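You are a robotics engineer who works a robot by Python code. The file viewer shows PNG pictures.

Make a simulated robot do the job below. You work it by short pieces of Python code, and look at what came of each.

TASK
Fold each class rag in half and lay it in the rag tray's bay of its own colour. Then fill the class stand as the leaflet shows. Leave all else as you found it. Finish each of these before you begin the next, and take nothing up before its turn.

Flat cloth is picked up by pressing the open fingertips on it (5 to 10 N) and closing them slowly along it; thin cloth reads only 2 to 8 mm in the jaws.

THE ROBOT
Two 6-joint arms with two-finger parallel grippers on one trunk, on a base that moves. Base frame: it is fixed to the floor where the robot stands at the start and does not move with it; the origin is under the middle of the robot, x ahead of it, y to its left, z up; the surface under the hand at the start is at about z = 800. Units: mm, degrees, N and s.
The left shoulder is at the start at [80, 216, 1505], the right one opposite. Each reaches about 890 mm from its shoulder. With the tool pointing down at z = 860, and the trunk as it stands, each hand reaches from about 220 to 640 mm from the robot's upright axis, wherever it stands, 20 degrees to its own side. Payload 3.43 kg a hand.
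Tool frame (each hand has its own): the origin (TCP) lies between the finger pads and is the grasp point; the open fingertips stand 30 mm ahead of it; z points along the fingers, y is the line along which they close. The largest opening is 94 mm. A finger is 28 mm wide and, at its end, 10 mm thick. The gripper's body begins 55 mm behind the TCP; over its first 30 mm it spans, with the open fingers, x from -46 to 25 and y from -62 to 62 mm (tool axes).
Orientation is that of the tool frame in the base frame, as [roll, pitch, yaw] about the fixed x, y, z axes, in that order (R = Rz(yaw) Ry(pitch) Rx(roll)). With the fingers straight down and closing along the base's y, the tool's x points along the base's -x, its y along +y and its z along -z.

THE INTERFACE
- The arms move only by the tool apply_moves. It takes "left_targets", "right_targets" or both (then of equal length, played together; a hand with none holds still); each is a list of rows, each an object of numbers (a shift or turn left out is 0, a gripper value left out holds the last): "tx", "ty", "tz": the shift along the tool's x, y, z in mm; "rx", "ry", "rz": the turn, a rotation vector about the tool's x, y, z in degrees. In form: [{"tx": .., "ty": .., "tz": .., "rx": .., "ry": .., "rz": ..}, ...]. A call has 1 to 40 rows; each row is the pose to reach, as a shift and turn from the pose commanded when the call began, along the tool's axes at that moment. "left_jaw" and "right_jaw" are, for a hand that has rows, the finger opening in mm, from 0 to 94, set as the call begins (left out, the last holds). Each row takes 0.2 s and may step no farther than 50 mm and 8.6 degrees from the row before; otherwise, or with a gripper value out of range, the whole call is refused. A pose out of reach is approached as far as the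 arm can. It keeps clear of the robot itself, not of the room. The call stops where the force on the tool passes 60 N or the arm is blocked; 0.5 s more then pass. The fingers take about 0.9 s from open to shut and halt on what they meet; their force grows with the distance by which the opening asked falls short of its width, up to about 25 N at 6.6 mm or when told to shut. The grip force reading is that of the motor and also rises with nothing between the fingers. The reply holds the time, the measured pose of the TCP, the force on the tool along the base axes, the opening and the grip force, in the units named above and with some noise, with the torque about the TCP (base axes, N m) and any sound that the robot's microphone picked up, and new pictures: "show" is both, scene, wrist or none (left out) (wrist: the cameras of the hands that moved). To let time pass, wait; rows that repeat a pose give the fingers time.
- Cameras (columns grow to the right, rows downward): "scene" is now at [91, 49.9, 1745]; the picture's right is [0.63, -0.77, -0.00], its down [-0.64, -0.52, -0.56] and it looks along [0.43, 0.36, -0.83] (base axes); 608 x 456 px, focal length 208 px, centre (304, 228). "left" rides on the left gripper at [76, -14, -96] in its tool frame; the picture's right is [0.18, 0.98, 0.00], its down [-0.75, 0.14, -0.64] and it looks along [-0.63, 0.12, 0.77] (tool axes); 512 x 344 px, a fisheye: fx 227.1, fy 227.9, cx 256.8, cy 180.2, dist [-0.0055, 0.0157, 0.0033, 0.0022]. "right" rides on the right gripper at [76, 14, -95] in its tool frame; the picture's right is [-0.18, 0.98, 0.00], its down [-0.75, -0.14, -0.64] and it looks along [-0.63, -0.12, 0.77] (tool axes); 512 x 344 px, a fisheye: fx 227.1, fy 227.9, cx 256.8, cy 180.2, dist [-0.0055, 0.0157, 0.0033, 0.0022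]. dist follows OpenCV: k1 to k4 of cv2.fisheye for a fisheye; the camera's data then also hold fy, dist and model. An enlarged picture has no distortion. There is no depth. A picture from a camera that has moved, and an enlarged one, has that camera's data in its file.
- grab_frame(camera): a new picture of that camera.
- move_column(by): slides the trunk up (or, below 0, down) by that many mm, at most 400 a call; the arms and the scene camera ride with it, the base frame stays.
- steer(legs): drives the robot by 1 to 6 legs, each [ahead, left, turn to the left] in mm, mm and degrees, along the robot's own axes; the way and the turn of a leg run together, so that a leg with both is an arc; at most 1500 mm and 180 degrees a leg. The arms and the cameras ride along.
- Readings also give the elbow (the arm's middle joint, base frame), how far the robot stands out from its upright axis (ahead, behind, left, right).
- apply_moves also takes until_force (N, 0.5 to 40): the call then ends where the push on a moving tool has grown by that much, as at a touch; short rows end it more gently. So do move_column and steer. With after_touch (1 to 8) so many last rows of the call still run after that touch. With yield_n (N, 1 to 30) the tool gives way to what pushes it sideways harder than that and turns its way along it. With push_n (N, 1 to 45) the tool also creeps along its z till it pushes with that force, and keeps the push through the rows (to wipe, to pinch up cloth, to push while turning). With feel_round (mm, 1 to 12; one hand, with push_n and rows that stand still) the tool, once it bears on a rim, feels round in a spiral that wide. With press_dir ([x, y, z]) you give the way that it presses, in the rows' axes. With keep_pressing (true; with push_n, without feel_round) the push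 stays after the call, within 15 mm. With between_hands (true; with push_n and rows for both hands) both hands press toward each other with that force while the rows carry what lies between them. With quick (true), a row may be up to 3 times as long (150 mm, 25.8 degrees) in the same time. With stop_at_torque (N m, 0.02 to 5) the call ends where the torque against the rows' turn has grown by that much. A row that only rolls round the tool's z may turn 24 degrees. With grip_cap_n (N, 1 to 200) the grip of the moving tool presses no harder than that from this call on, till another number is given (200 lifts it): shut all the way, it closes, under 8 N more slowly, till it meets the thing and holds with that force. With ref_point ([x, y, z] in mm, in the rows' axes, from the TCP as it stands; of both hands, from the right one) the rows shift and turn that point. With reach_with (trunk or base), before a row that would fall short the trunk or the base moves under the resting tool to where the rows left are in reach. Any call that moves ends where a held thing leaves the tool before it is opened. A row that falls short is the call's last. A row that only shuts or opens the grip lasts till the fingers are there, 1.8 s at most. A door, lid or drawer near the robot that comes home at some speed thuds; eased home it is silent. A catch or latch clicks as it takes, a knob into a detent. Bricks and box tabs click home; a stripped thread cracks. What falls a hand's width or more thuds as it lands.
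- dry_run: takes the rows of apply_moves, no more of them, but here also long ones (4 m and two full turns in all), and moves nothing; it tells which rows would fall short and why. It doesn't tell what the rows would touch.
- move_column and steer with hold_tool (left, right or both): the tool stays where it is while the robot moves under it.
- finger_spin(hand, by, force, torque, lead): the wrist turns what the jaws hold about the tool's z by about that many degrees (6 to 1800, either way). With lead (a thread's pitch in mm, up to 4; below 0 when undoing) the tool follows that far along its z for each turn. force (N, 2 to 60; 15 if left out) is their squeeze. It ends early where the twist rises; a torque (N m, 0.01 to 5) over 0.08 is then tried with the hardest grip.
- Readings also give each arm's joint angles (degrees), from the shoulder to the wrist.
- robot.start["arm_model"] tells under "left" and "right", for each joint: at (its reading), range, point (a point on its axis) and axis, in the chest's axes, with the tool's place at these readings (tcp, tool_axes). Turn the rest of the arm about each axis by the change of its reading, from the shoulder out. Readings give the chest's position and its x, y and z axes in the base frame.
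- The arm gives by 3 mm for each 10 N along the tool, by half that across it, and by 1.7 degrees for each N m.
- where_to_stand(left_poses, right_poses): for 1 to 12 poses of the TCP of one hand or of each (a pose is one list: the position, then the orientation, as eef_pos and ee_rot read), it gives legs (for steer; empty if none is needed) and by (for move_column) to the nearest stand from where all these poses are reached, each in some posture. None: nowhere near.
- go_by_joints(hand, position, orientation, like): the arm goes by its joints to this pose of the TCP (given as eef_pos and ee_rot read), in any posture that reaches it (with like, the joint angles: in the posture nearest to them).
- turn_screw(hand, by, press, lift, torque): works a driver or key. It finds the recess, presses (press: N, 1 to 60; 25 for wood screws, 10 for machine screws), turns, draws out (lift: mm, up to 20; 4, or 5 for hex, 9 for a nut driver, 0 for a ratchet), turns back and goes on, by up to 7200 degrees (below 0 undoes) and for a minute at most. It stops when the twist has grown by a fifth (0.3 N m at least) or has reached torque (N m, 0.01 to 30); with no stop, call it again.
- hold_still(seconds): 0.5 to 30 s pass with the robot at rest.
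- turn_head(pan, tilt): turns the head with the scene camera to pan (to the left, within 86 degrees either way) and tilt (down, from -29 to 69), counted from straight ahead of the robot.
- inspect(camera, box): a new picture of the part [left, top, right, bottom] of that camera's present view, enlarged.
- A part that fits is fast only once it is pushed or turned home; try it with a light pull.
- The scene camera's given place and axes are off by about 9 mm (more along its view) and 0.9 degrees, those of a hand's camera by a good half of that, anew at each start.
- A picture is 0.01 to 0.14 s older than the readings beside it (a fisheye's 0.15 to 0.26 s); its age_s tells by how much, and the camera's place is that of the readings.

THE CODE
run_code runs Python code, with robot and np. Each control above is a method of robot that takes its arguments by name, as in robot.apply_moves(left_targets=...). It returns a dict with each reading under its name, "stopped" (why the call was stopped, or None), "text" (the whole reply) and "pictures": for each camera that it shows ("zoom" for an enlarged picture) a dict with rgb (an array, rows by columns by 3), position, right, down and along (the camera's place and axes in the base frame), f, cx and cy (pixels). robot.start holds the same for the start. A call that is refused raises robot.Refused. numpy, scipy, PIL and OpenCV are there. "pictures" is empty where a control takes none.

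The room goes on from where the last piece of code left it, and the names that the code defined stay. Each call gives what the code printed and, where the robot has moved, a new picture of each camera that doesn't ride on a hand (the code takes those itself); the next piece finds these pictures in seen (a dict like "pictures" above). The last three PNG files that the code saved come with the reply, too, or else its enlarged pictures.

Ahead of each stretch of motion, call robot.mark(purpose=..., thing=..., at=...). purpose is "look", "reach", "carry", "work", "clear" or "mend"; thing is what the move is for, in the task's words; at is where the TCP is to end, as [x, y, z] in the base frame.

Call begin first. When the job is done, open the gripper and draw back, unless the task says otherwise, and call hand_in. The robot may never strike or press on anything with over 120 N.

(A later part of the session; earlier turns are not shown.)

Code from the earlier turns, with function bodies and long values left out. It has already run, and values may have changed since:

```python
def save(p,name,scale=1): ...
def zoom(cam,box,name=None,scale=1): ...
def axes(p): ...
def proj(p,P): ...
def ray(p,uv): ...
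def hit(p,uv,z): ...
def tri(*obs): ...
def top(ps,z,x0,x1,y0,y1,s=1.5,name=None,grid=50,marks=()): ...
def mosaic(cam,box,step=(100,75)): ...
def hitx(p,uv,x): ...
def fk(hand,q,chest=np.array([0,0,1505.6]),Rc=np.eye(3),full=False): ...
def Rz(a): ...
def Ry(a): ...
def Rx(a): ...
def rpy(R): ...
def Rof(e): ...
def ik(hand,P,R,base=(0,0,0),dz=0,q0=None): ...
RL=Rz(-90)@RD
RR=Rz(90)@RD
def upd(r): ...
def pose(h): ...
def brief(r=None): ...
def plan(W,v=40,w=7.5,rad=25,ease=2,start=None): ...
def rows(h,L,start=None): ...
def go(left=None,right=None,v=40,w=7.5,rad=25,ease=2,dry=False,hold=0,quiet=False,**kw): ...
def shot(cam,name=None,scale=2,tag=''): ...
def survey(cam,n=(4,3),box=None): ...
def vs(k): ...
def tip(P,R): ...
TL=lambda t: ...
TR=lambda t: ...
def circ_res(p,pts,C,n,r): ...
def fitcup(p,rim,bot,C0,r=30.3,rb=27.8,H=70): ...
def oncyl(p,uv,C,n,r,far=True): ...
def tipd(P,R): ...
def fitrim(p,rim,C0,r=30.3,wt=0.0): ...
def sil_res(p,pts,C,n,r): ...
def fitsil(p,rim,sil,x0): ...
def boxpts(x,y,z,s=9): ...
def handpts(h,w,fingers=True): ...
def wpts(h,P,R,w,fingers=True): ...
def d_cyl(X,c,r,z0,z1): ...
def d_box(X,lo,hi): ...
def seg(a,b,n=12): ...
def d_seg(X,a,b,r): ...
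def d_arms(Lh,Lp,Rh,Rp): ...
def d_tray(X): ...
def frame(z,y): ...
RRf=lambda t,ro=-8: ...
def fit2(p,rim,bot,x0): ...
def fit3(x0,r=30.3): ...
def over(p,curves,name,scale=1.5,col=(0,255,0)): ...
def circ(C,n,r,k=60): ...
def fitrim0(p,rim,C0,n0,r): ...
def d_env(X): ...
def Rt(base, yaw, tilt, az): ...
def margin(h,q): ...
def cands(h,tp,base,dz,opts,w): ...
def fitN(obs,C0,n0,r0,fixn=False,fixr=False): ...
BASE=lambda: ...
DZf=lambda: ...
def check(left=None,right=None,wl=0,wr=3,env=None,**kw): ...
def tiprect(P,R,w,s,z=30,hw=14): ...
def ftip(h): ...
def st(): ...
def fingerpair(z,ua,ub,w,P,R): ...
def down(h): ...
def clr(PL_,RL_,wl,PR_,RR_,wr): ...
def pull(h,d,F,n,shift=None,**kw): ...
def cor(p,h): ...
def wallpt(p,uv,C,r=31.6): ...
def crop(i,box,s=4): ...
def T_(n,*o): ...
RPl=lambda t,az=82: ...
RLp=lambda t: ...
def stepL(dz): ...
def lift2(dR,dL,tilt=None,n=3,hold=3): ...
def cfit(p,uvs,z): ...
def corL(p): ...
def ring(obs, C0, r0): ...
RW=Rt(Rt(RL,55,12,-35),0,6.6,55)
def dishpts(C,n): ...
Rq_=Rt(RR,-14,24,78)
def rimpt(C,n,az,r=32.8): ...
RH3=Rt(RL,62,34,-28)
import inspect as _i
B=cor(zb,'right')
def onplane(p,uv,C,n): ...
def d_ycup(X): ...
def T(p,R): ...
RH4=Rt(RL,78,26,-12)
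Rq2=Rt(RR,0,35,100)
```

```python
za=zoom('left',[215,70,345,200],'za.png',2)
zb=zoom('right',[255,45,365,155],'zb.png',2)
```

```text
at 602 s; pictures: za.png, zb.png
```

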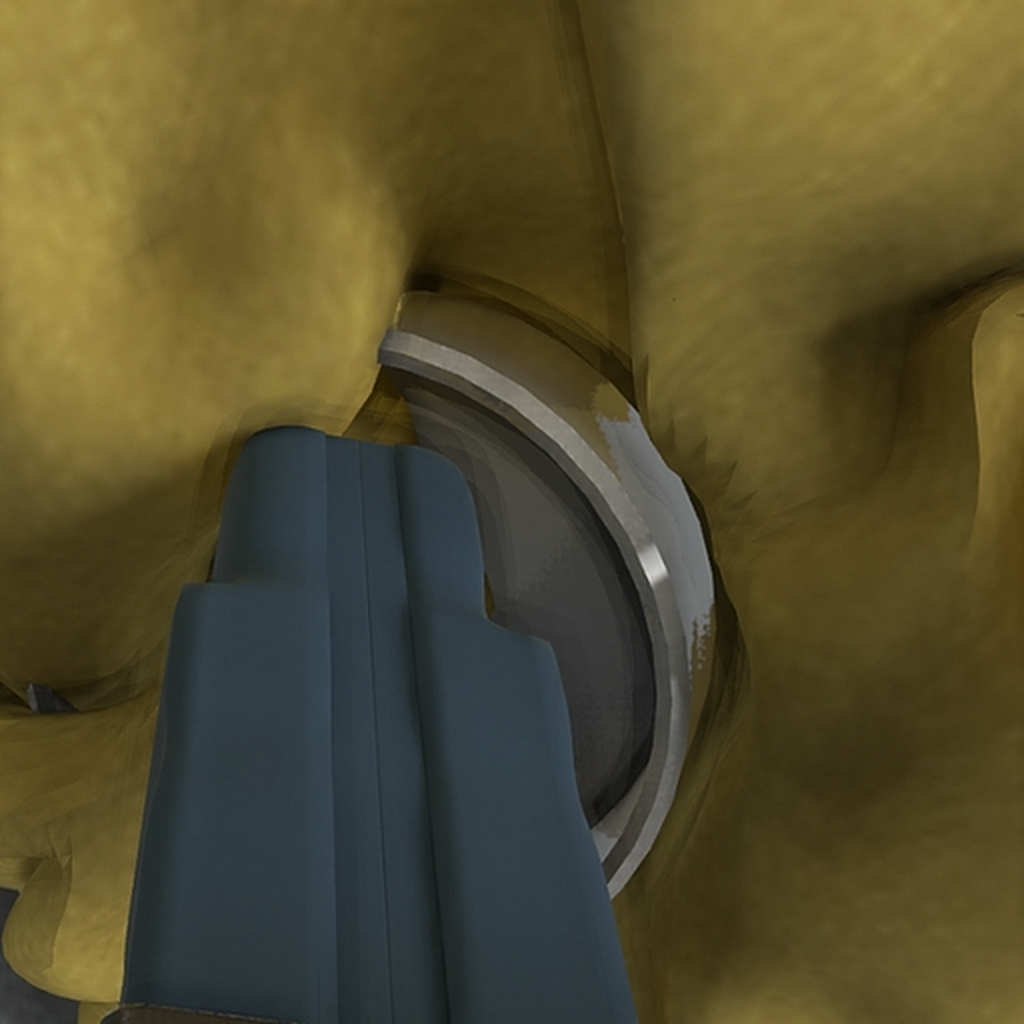

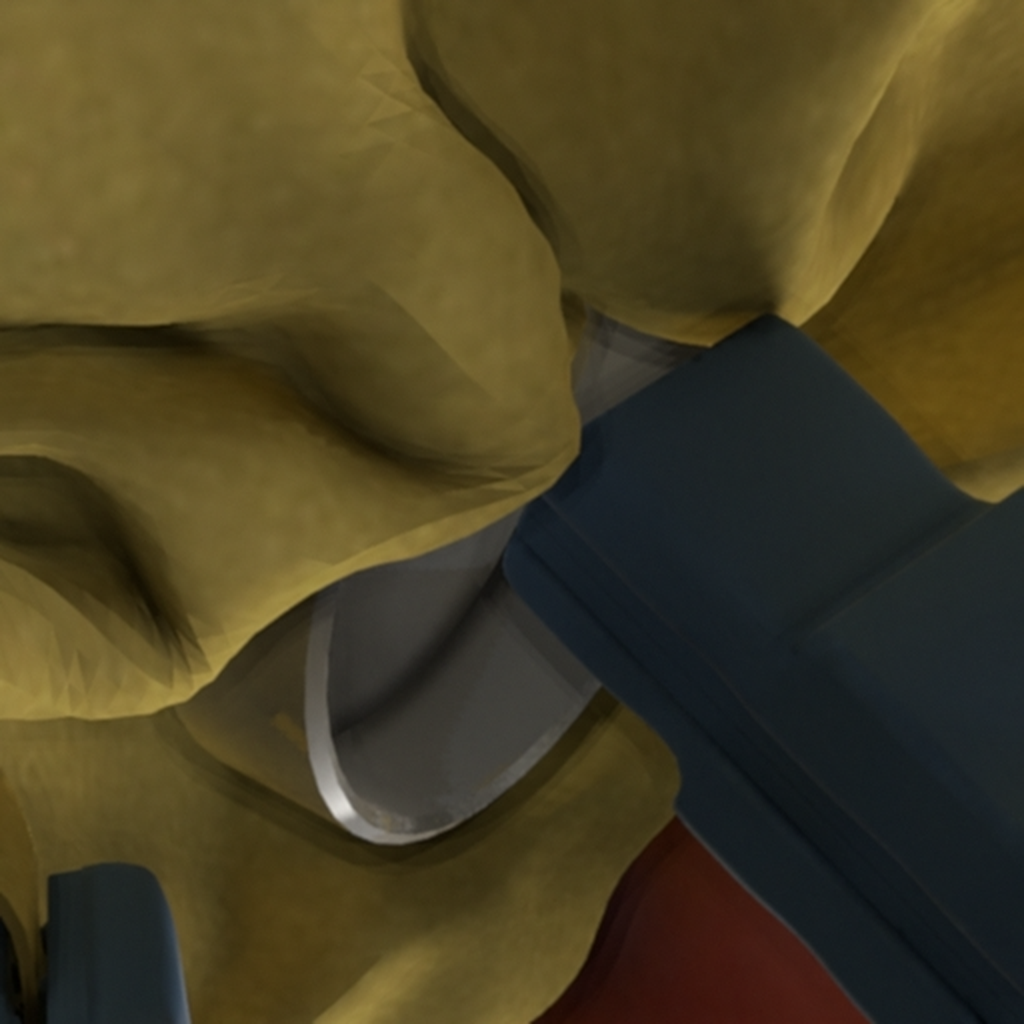

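```python
robot.mark(purpose='mend',thing='dish caught in the yellow rag',at=[float(x) for x in T((583,-313,819),RH4)[0]])
r=go(left=[T((583,-313,819),RH4)],v=3,ease=0,until_force=3,quiet=True)
print(r['stopped']); st()
za=zoom('left',[215,70,345,200],'za.png',2)
zb=zoom('right',[255,45,365,155],'zb.png',2)
```

```text
stopped in row 6 (left hand): the force on the tool changed by as much as was asked; the commanded pose now lies on the row's line, as far along as the tool got
t 603.6 stopped in row 6 (left hand): the force on the tool changed by as much as was asked; the commanded pose now lies on the row's line, as far along as the tool got | L tip [ 584.3 -314.3  823.5] F [-0.2, -0.8, 1.1] w 0.2 | R tip [ 649.1 -304.5  874.5] F [0.6, 0.0, -0.3] w 1.8
at 604 s; pictures: scene, za.png, zb.png
```

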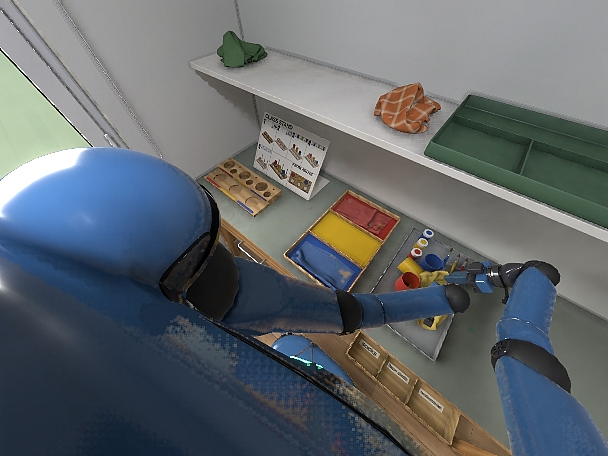

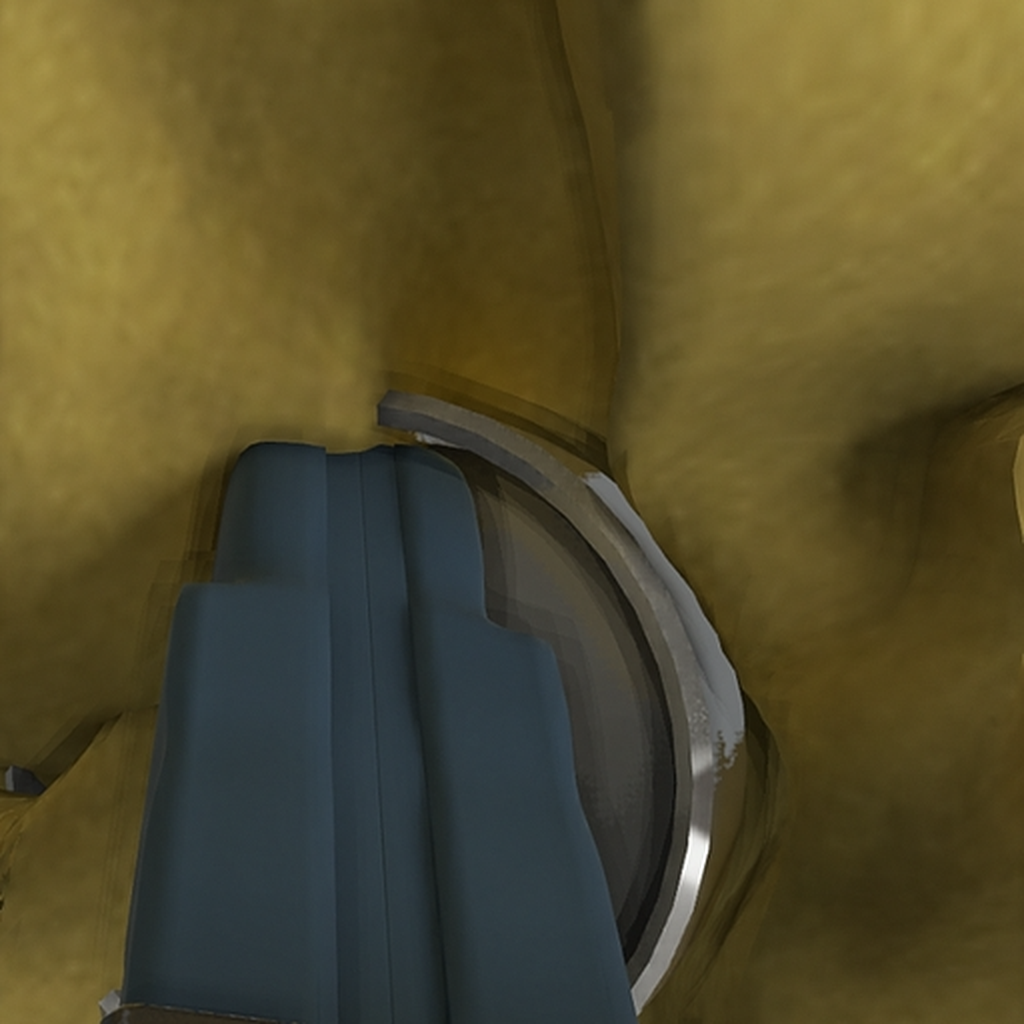

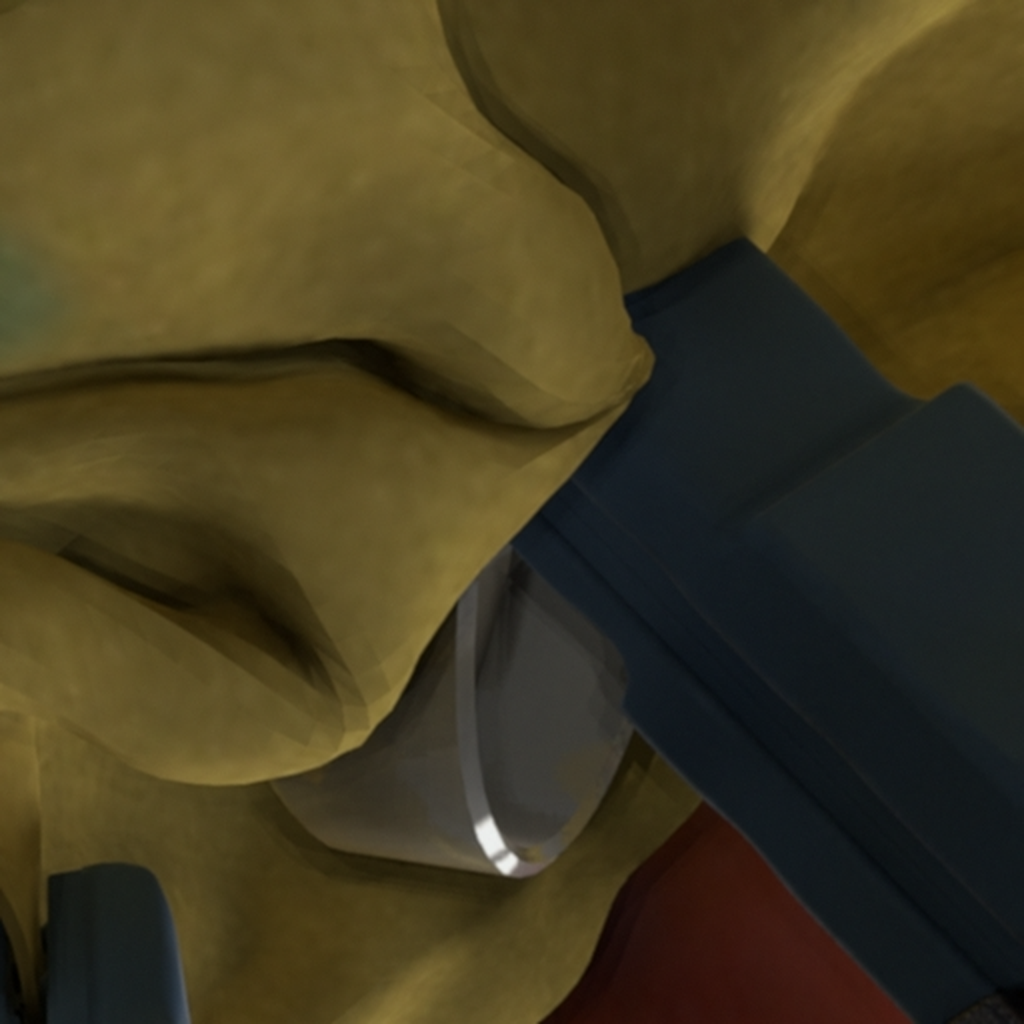

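```python
pa=np.array([(385,410),(450,425),(520,462),(590,522),(650,610),(690,720),(698,820),(680,910),(645,995)])/2
pb=np.array([(470,600),(465,700),(472,780),(490,840),(515,868),(560,850),(600,795),(628,735)])/2
res=fitN([(cor(za,'left'),pa),(cor(zb,'right'),pb)],np.array([590,-312,838.]),np.array([-.7,-.3,.6]),32.8,fixr=True); print(res)
C3,n3=np.array(res[0],float),np.array(res[1],float)/100; n3/=np.linalg.norm(n3)
print(np.degrees(np.arccos(n3[2])), np.degrees(np.arctan2(n3[1],n3[0]))%360, dishpts(C3,n3)[:,2].min())
pl=shot('left','a_l.png',2); pr=shot('right','a_r.png',2)
zs2=zoom('scene',[392,266,472,326],'a_s2.png',1.5)
```

```text
(array([ 587.4, -313.1,  843.8]), array([-76., -30.,  57.]), np.float64(32.8), np.float64(1.41))
55.0997397268674 201.54097591853844 804.97060484206
at 604 s; pictures: a_l.png, a_r.png, a_s2.png
```

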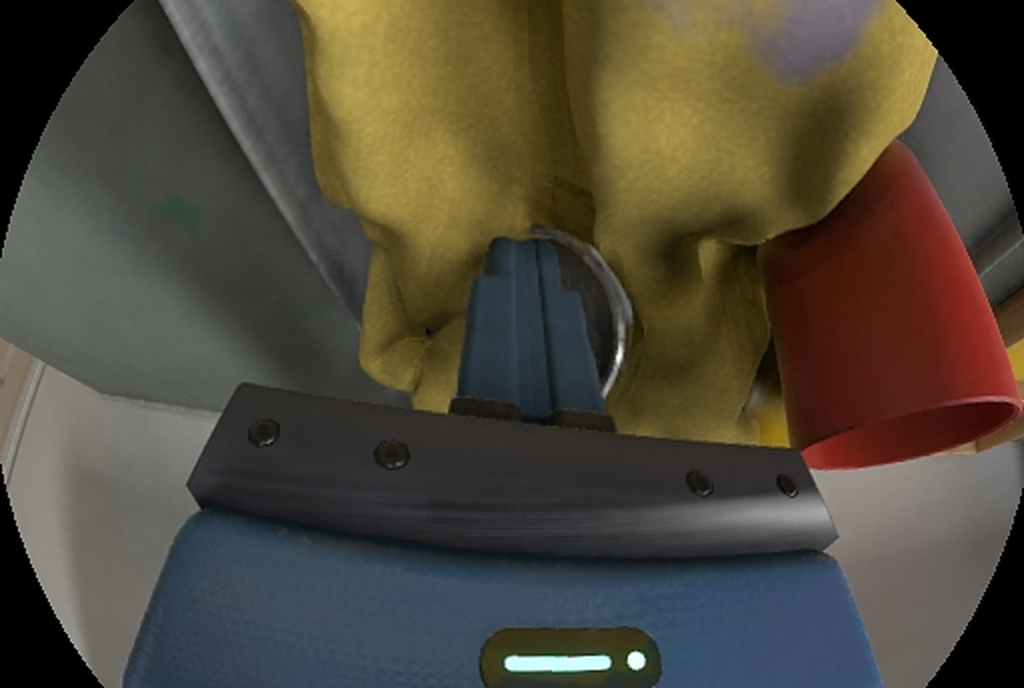

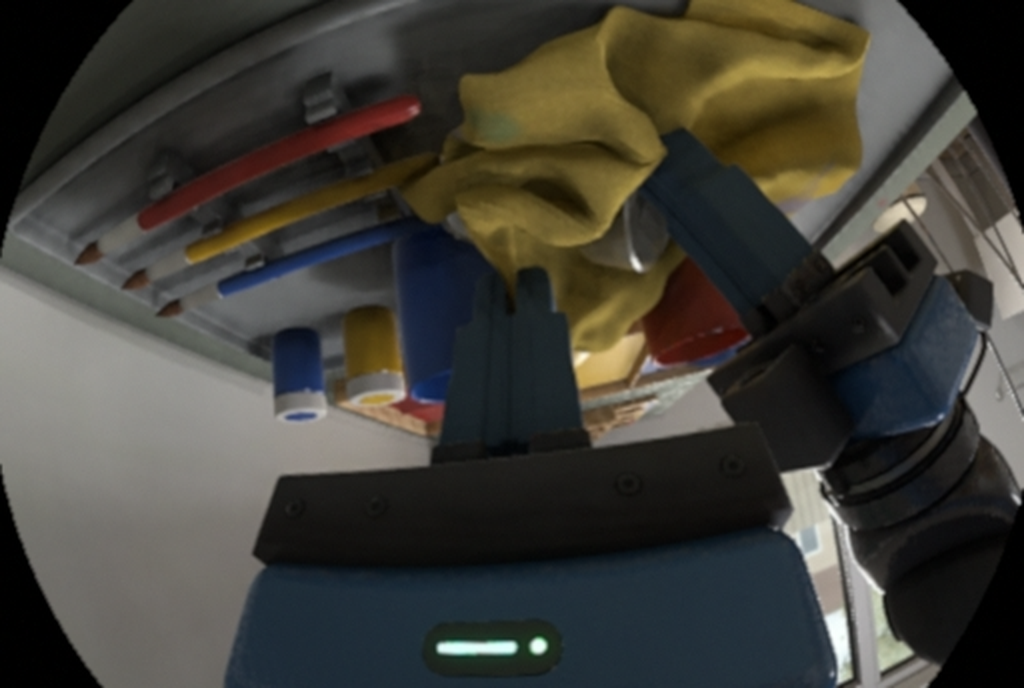

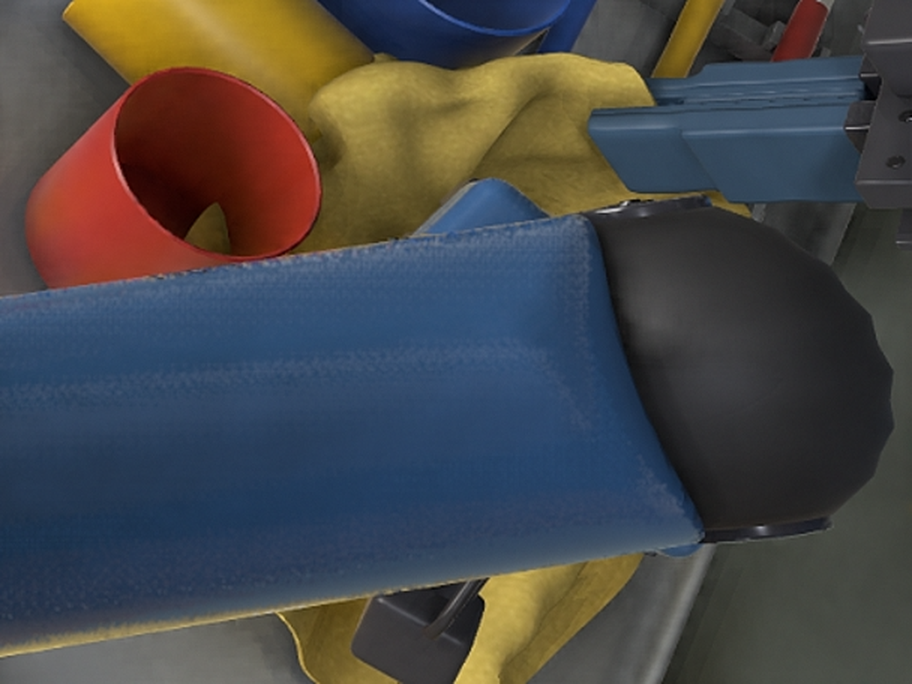

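```python
zc=zoom('right',[190,70,280,160],'zc.png',2)
zd=zoom('left',[170,60,420,230],'zd.png',2)
```

```text
at 604 s; pictures: zc.png, zd.png
```

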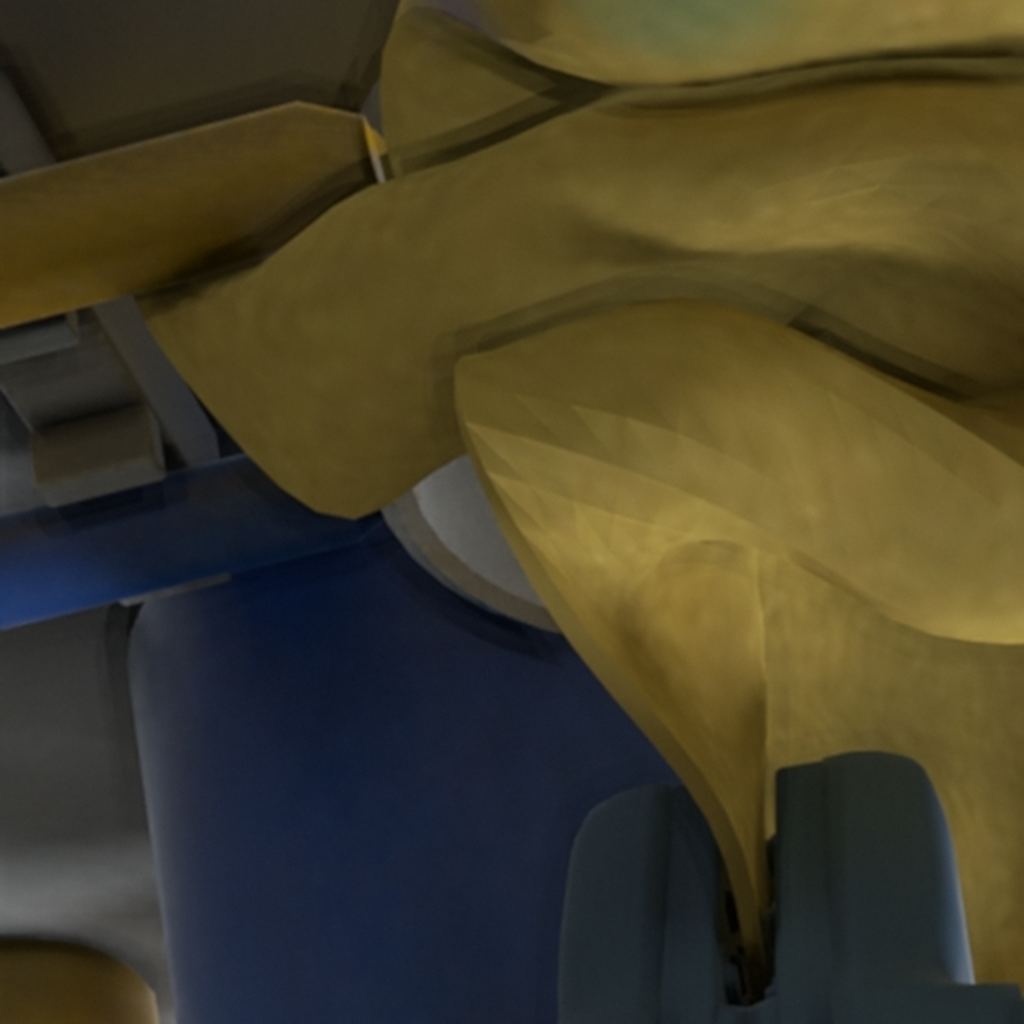

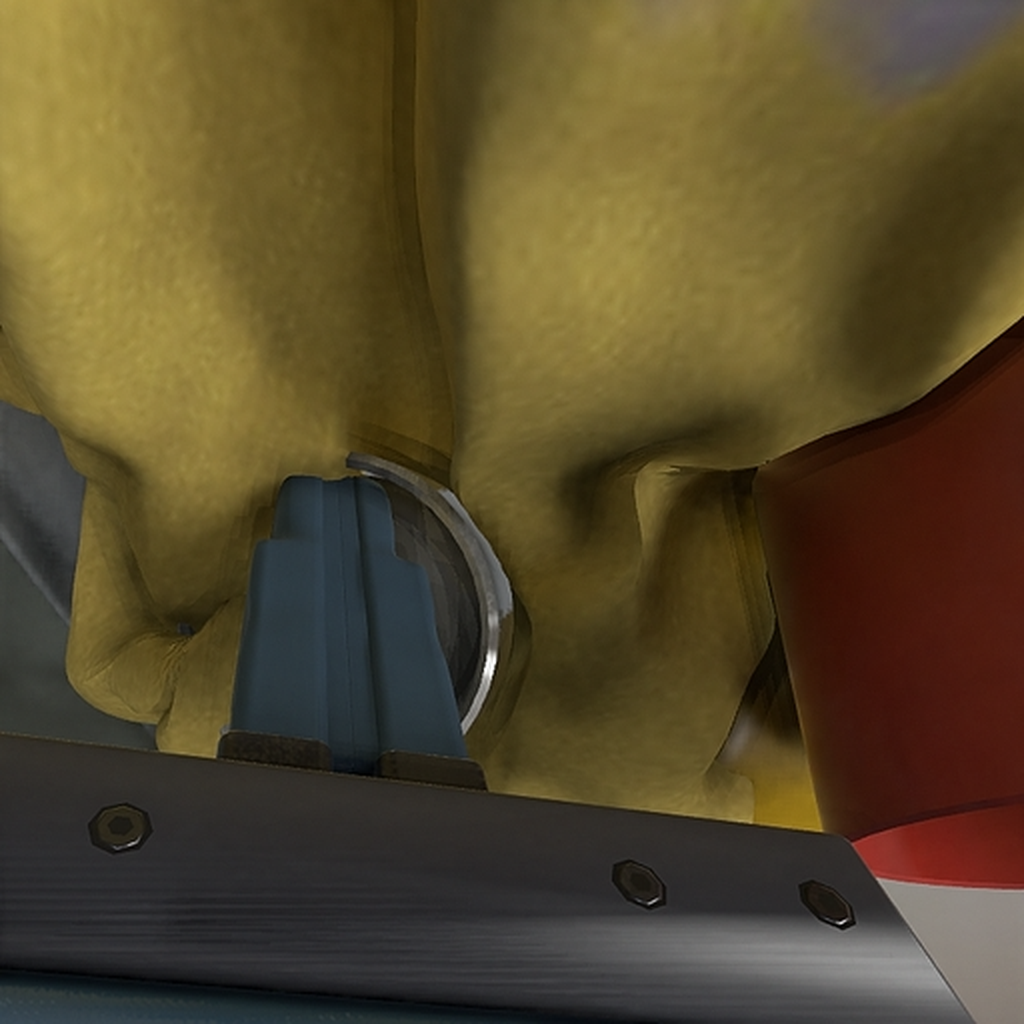

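```python
Zc=cor(zc,'right')
for z in [823.5,830]:
    print([hit(Zc,np.array(q)/2,z).round(1) for q in [(398,505),(430,550),(480,590),(550,620)]])
print(Zc['position'])
```

```text
[array([ 670.2, -288.1,  823.5]), array([ 669.4, -281.2,  823.5]), array([ 666.9, -273.8,  823.5]), array([ 662.1, -266.7,  823.5])]
[array([ 668.7, -297. ,  830. ]), array([ 667.9, -290.5,  830. ]), array([ 665.6, -283.6,  830. ]), array([ 661.1, -276.8,  830. ])]
[ 643.9 -443.5  936.9]
at 604 s; pictures: none, as the robot has not moved
```

```python
B2=cor(zb,'right')
C40=np.array([592.8,-312.1,840.]);n40=np.array([-.55,-.32,.77]);n40/=np.linalg.norm(n40)
def dcoord(X,C,n):
    up=np.array([0,0,1.])-n*n[2]; up/=np.linalg.norm(up); lat=np.cross(n,up)
    v=X-C; return np.array([v@up,v@lat,v@n]).round(1)
for a,b in [((400,460),(570,455)),((105,735),(205,670)),((205,160),(415,60)),((210,505),(420,462))]:
    o=tri([(B,np.array(a)/2),(B2,np.array(b)/2)])
    X=np.array(o[0]) if isinstance(o,tuple) else o
    print(o, dcoord(X,C40,n40))
```

```text
Traceback (most recent call last):
  File "code321", line 7, in <module>
    o=tri([(B,np.array(a)/2),(B2,np.array(b)/2)])
  File "code4", line 28, in tri
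    d=ray(p,uv);M=np.eye(3)-np.outer(d,d);A+=M;b+=M@p['position']
  File "code4", line 17, in ray
    if p.get('model')=='fisheye':
       ^^^^^
AttributeError: 'tuple' object has no attribute 'get'
at 604 s; pictures: none, as the robot has not moved
```

```python
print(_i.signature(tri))
for a,b in [((400,460),(570,455)),((105,735),(205,670)),((205,160),(415,60)),((210,505),(420,462))]:
    o=tri((B,np.array(a)/2),(B2,np.array(b)/2))
    X=np.array(o[0]) if isinstance(o,tuple) else o
    print(o, dcoord(X,C40,n40))
```

```text
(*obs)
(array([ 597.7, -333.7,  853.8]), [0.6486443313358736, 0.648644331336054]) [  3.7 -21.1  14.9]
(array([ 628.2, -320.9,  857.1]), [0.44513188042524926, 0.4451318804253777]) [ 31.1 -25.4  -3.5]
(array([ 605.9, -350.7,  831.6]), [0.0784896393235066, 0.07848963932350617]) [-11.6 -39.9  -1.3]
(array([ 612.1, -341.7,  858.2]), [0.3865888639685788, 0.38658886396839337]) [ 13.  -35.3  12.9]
at 604 s; pictures: none, as the robot has not moved
```

```python
robot.mark(purpose='mend',thing='dish caught in the yellow rag',at=[float(x) for x in pose('left')[0]])
dn=[float(x) for x in pose('left')[1].T@np.array([0,0,-1.])]
r=robot.apply_moves(left_targets=[{}]*4,push_n=5,press_dir=dn,keep_pressing=True); upd(r); st()
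robot.mark(purpose='mend',thing='yellow rag',at=[float(x) for x in T((661,-300,915),Rq2)[0]])
r=go(right=[T((661,-300,915),Rq2)],v=6,ease=0,until_force=3,quiet=True); st()
pl=shot('left','a_l.png',2); pr=shot('right','a_r.png',2)
```

```text
t 604.7 None | L tip [ 584.2 -314.4  823.1] F [0.7, 0.6, 4.0] w 0.2 | R tip [ 648.7 -304.5  874.7] F [-0.1, -0.1, -0.3] w 1.8
t 606.7 stopped in row 7 (right hand): the force on the tool changed by as much as was asked; the commanded pose now lies on the row's line, as far along as the tool got | L tip [ 583.8 -314.2  821.6] F [1.1, 0.0, 3.2] w 0.2 | R tip [ 655.1 -301.   901.2] F [-0.9, 0.5, -2.4] w 1.8
at 607 s; pictures: scene, a_l.png, a_r.png
```

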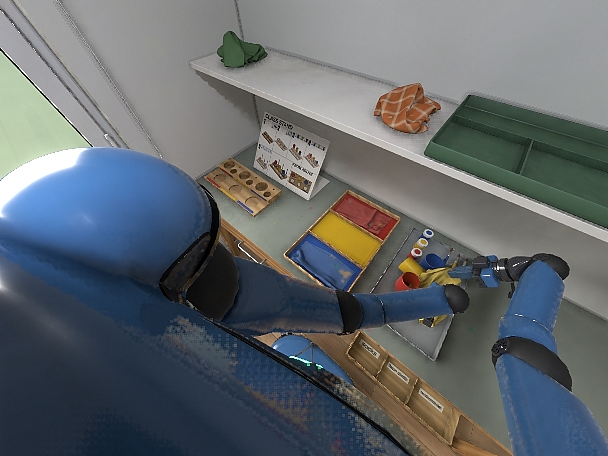

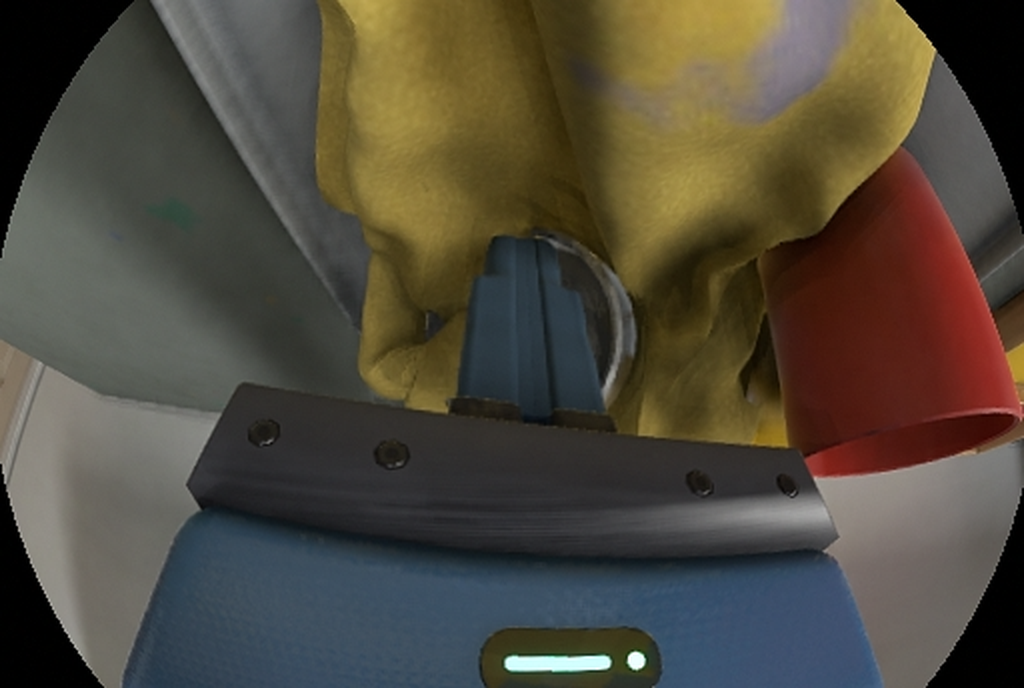

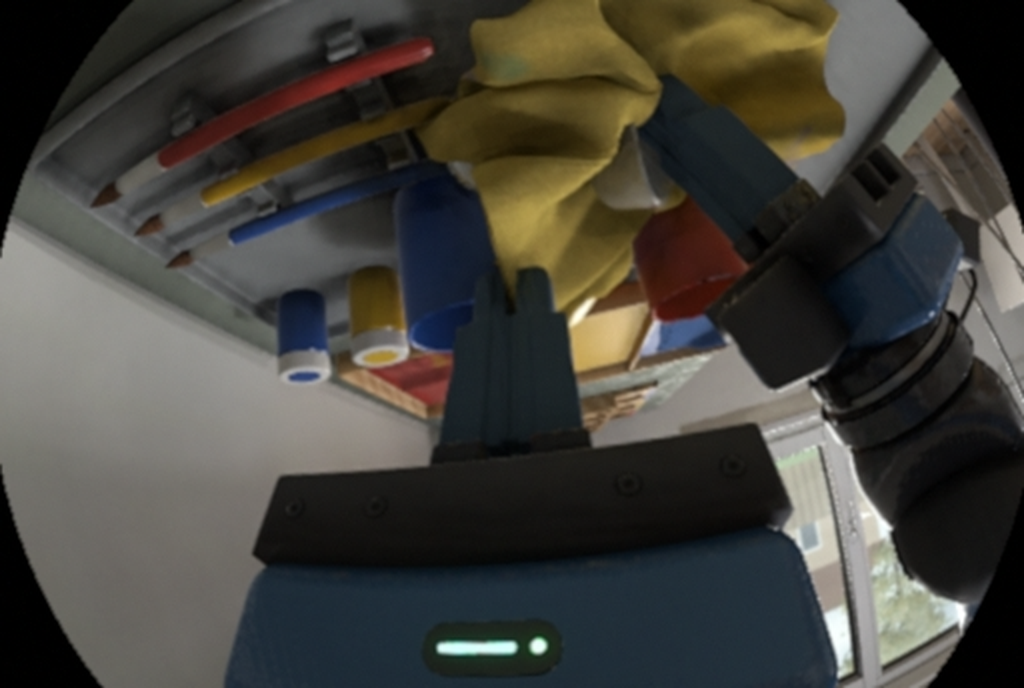

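```python
r=robot.hold_still(seconds=1.0); upd(r); print(r['left_wrist_force'],r['right_wrist_force'],r.get('left_mean force'),r.get('right_mean force'), r['left_ft_torque'])
za=zoom('left',[215,70,345,200],'za.png',2)
zb=zoom('right',[215,20,365,170],'zb.png',2)
zs2=zoom('scene',[392,256,472,316],'a_s2.png',1.5)
```

```text
[1.5, -0.3, 4.6] [-1.1, 0.2, -1.8] [1.25, 0.09, 3.95] [-1.33, -0.02, -1.45] [0.04, -0.11, -0.01]
at 608 s; pictures: scene, za.png, zb.png, a_s2.png
```

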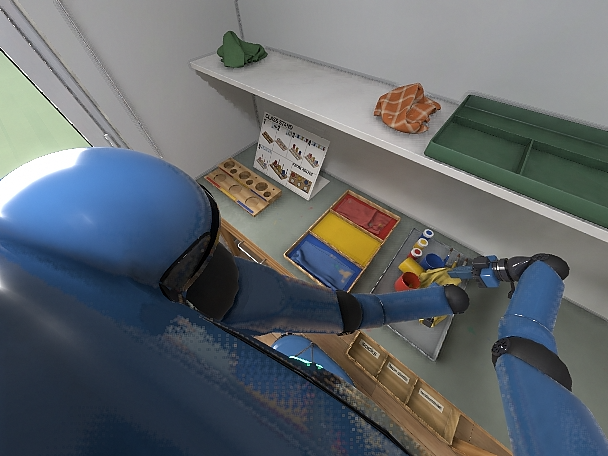

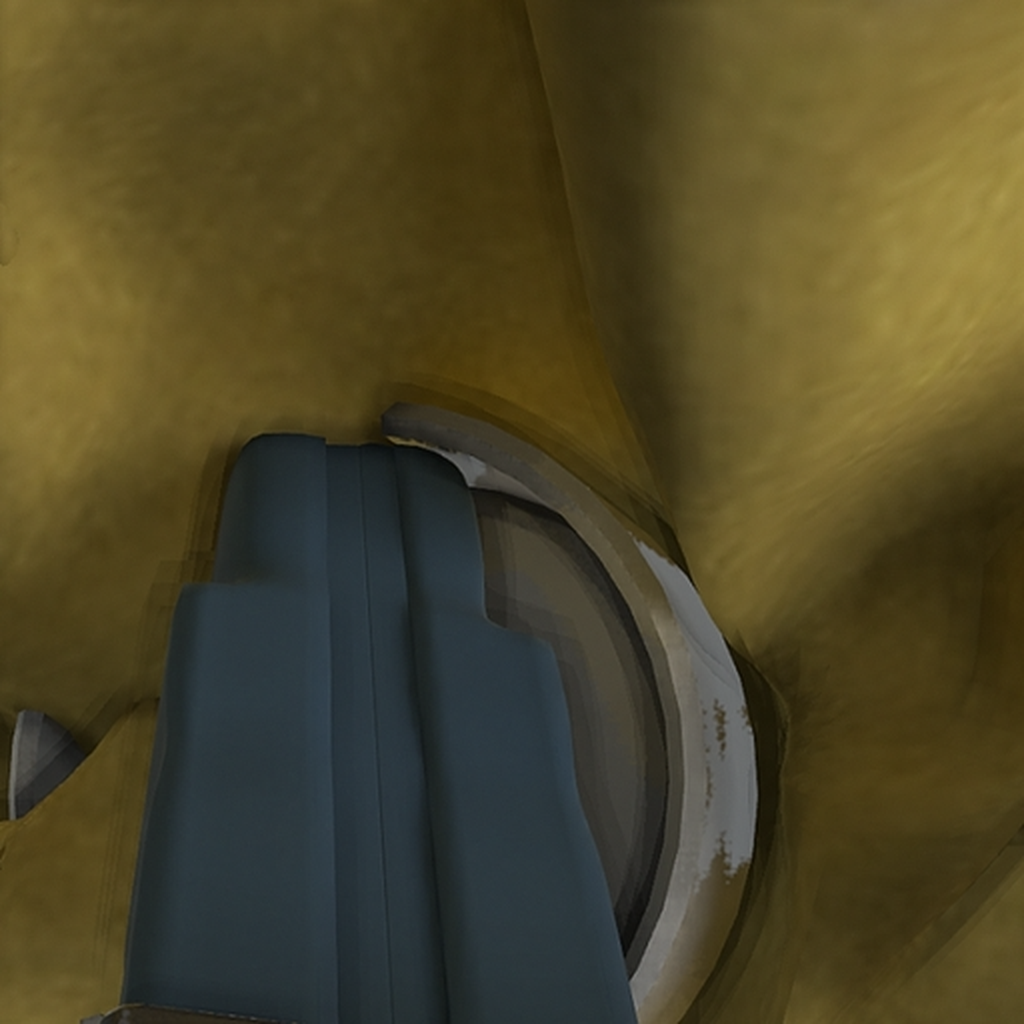

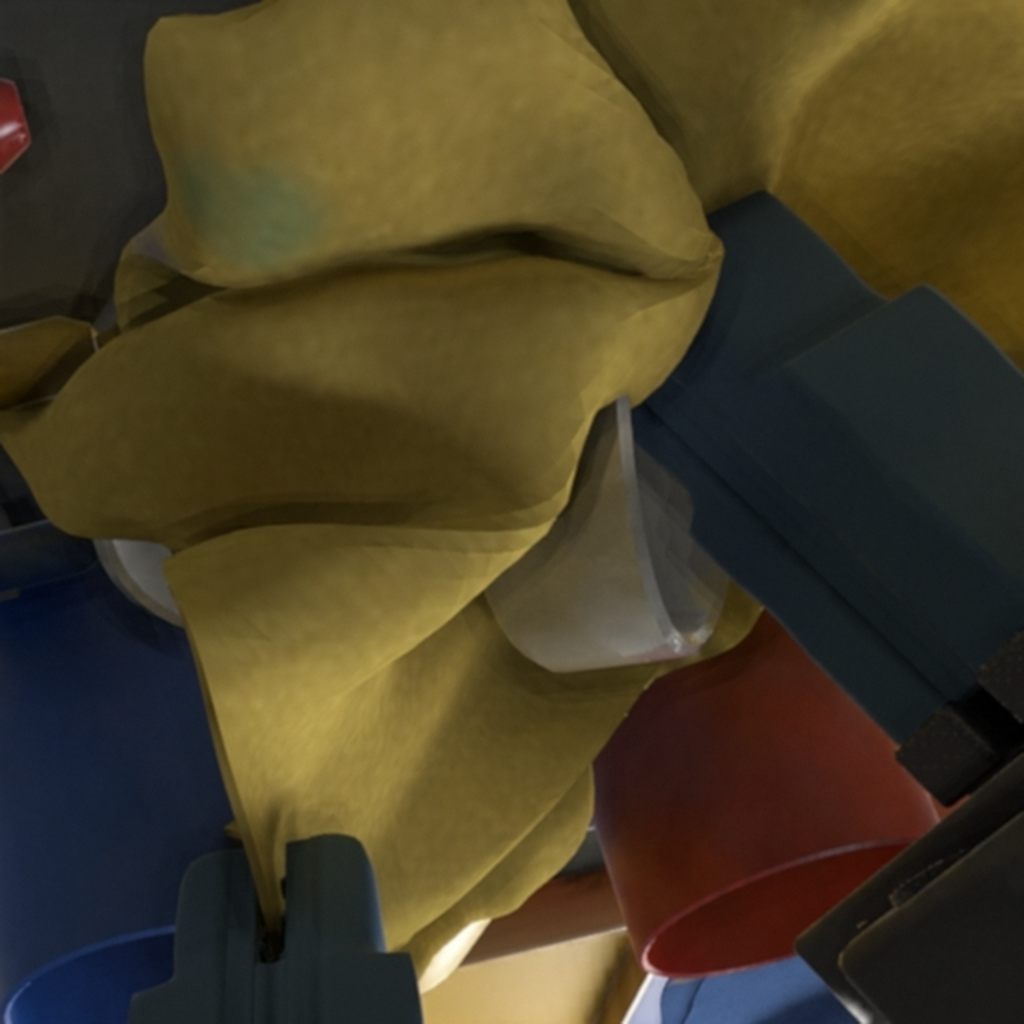

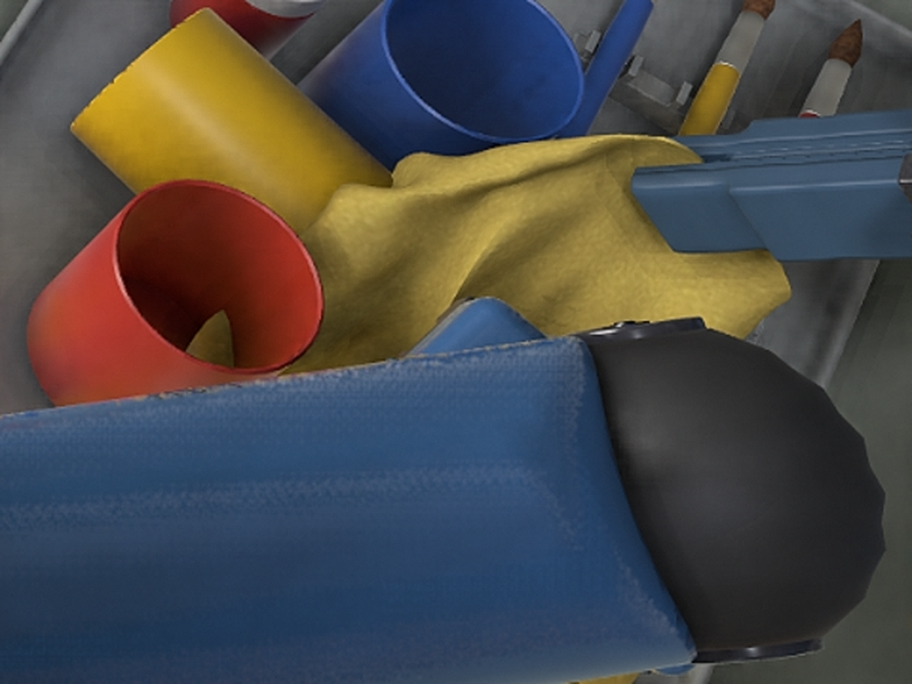

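```python
RF=Rt(RL,113,32,23)
_=check(left=[T((573,-312,845),RH4),T((571,-286,854),RF)],right=[T((653,-302,895),Rq2),T((652,-303,888),Rq2)],wl=20,wr=2,v=12,rad=6)
for Lt,Rt_ in [((584,-280,831),(652,-303,888)),((560,-292,822),(652,-303,888)),((550,-296,819),(645,-305,890)),((550,-296,819),(610,-300,930))]:
    print(clr(T(Lt,RF)[0],RF,20,T(Rt_,Rq2)[0],Rq2,2))
```

```text
rows 9 min envL,envR,arms,-ikL,-ikR [12. 19. 10. -0. -0.] at [0 8 8 0 8]
{'ik': (0, 0), 'elbow': (47, 37), 'env': (24, 19), 'arms': 29, 'zmin': (824, 879)}
{'ik': (0, 0), 'elbow': (48, 37), 'env': (31, 19), 'arms': 33, 'zmin': (815, 879)}
{'ik': (0, 0), 'elbow': (49, 42), 'env': (37, 22), 'arms': 28, 'zmin': (812, 881)}
{'ik': (0, 0), 'elbow': (49, 66), 'env': (37, 60), 'arms': 13, 'zmin': (812, 921)}
at 608 s; pictures: none, as the robot has not moved
```

```python
RF=Rt(RL,113,35,23)
robot.mark(purpose='mend',thing='dish caught in the yellow rag',at=[float(x) for x in T((570,-286,854),RF)[0]])
r=go(left=[T((573,-312,845),RH4)],right=[T((653,-302,892),Rq2)],v=8,ease=1,quiet=True); st()
r=go(left=[T((570,-286,854),RF)],right=[T((653,-303,888),Rq2)],v=12,w=6,left_jaw=22,quiet=True); st()
pl=shot('left','a_l.png',2)
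za=zoom('left',[170,70,320,220],'za.png',2)
zb=zoom('right',[215,25,365,175],'zb.png',2)
```

```text
t 609.1 None | L tip [ 571.9 -310.6  840.9] F [0.5, 0.1, -0.1] w 0.2 | R tip [ 655.1 -303.1  893.4] F [-1.6, -0.9, 1.1] w 1.8
t 611.2 None | L tip [ 570.9 -288.2  856.3] F [0.0, 0.4, 0.1] w 21.9 | R tip [ 652.5 -303.6  886.5] F [0.5, -0.4, -0.1] w 1.8
at 611 s; pictures: scene, a_l.png, za.png, zb.png
```

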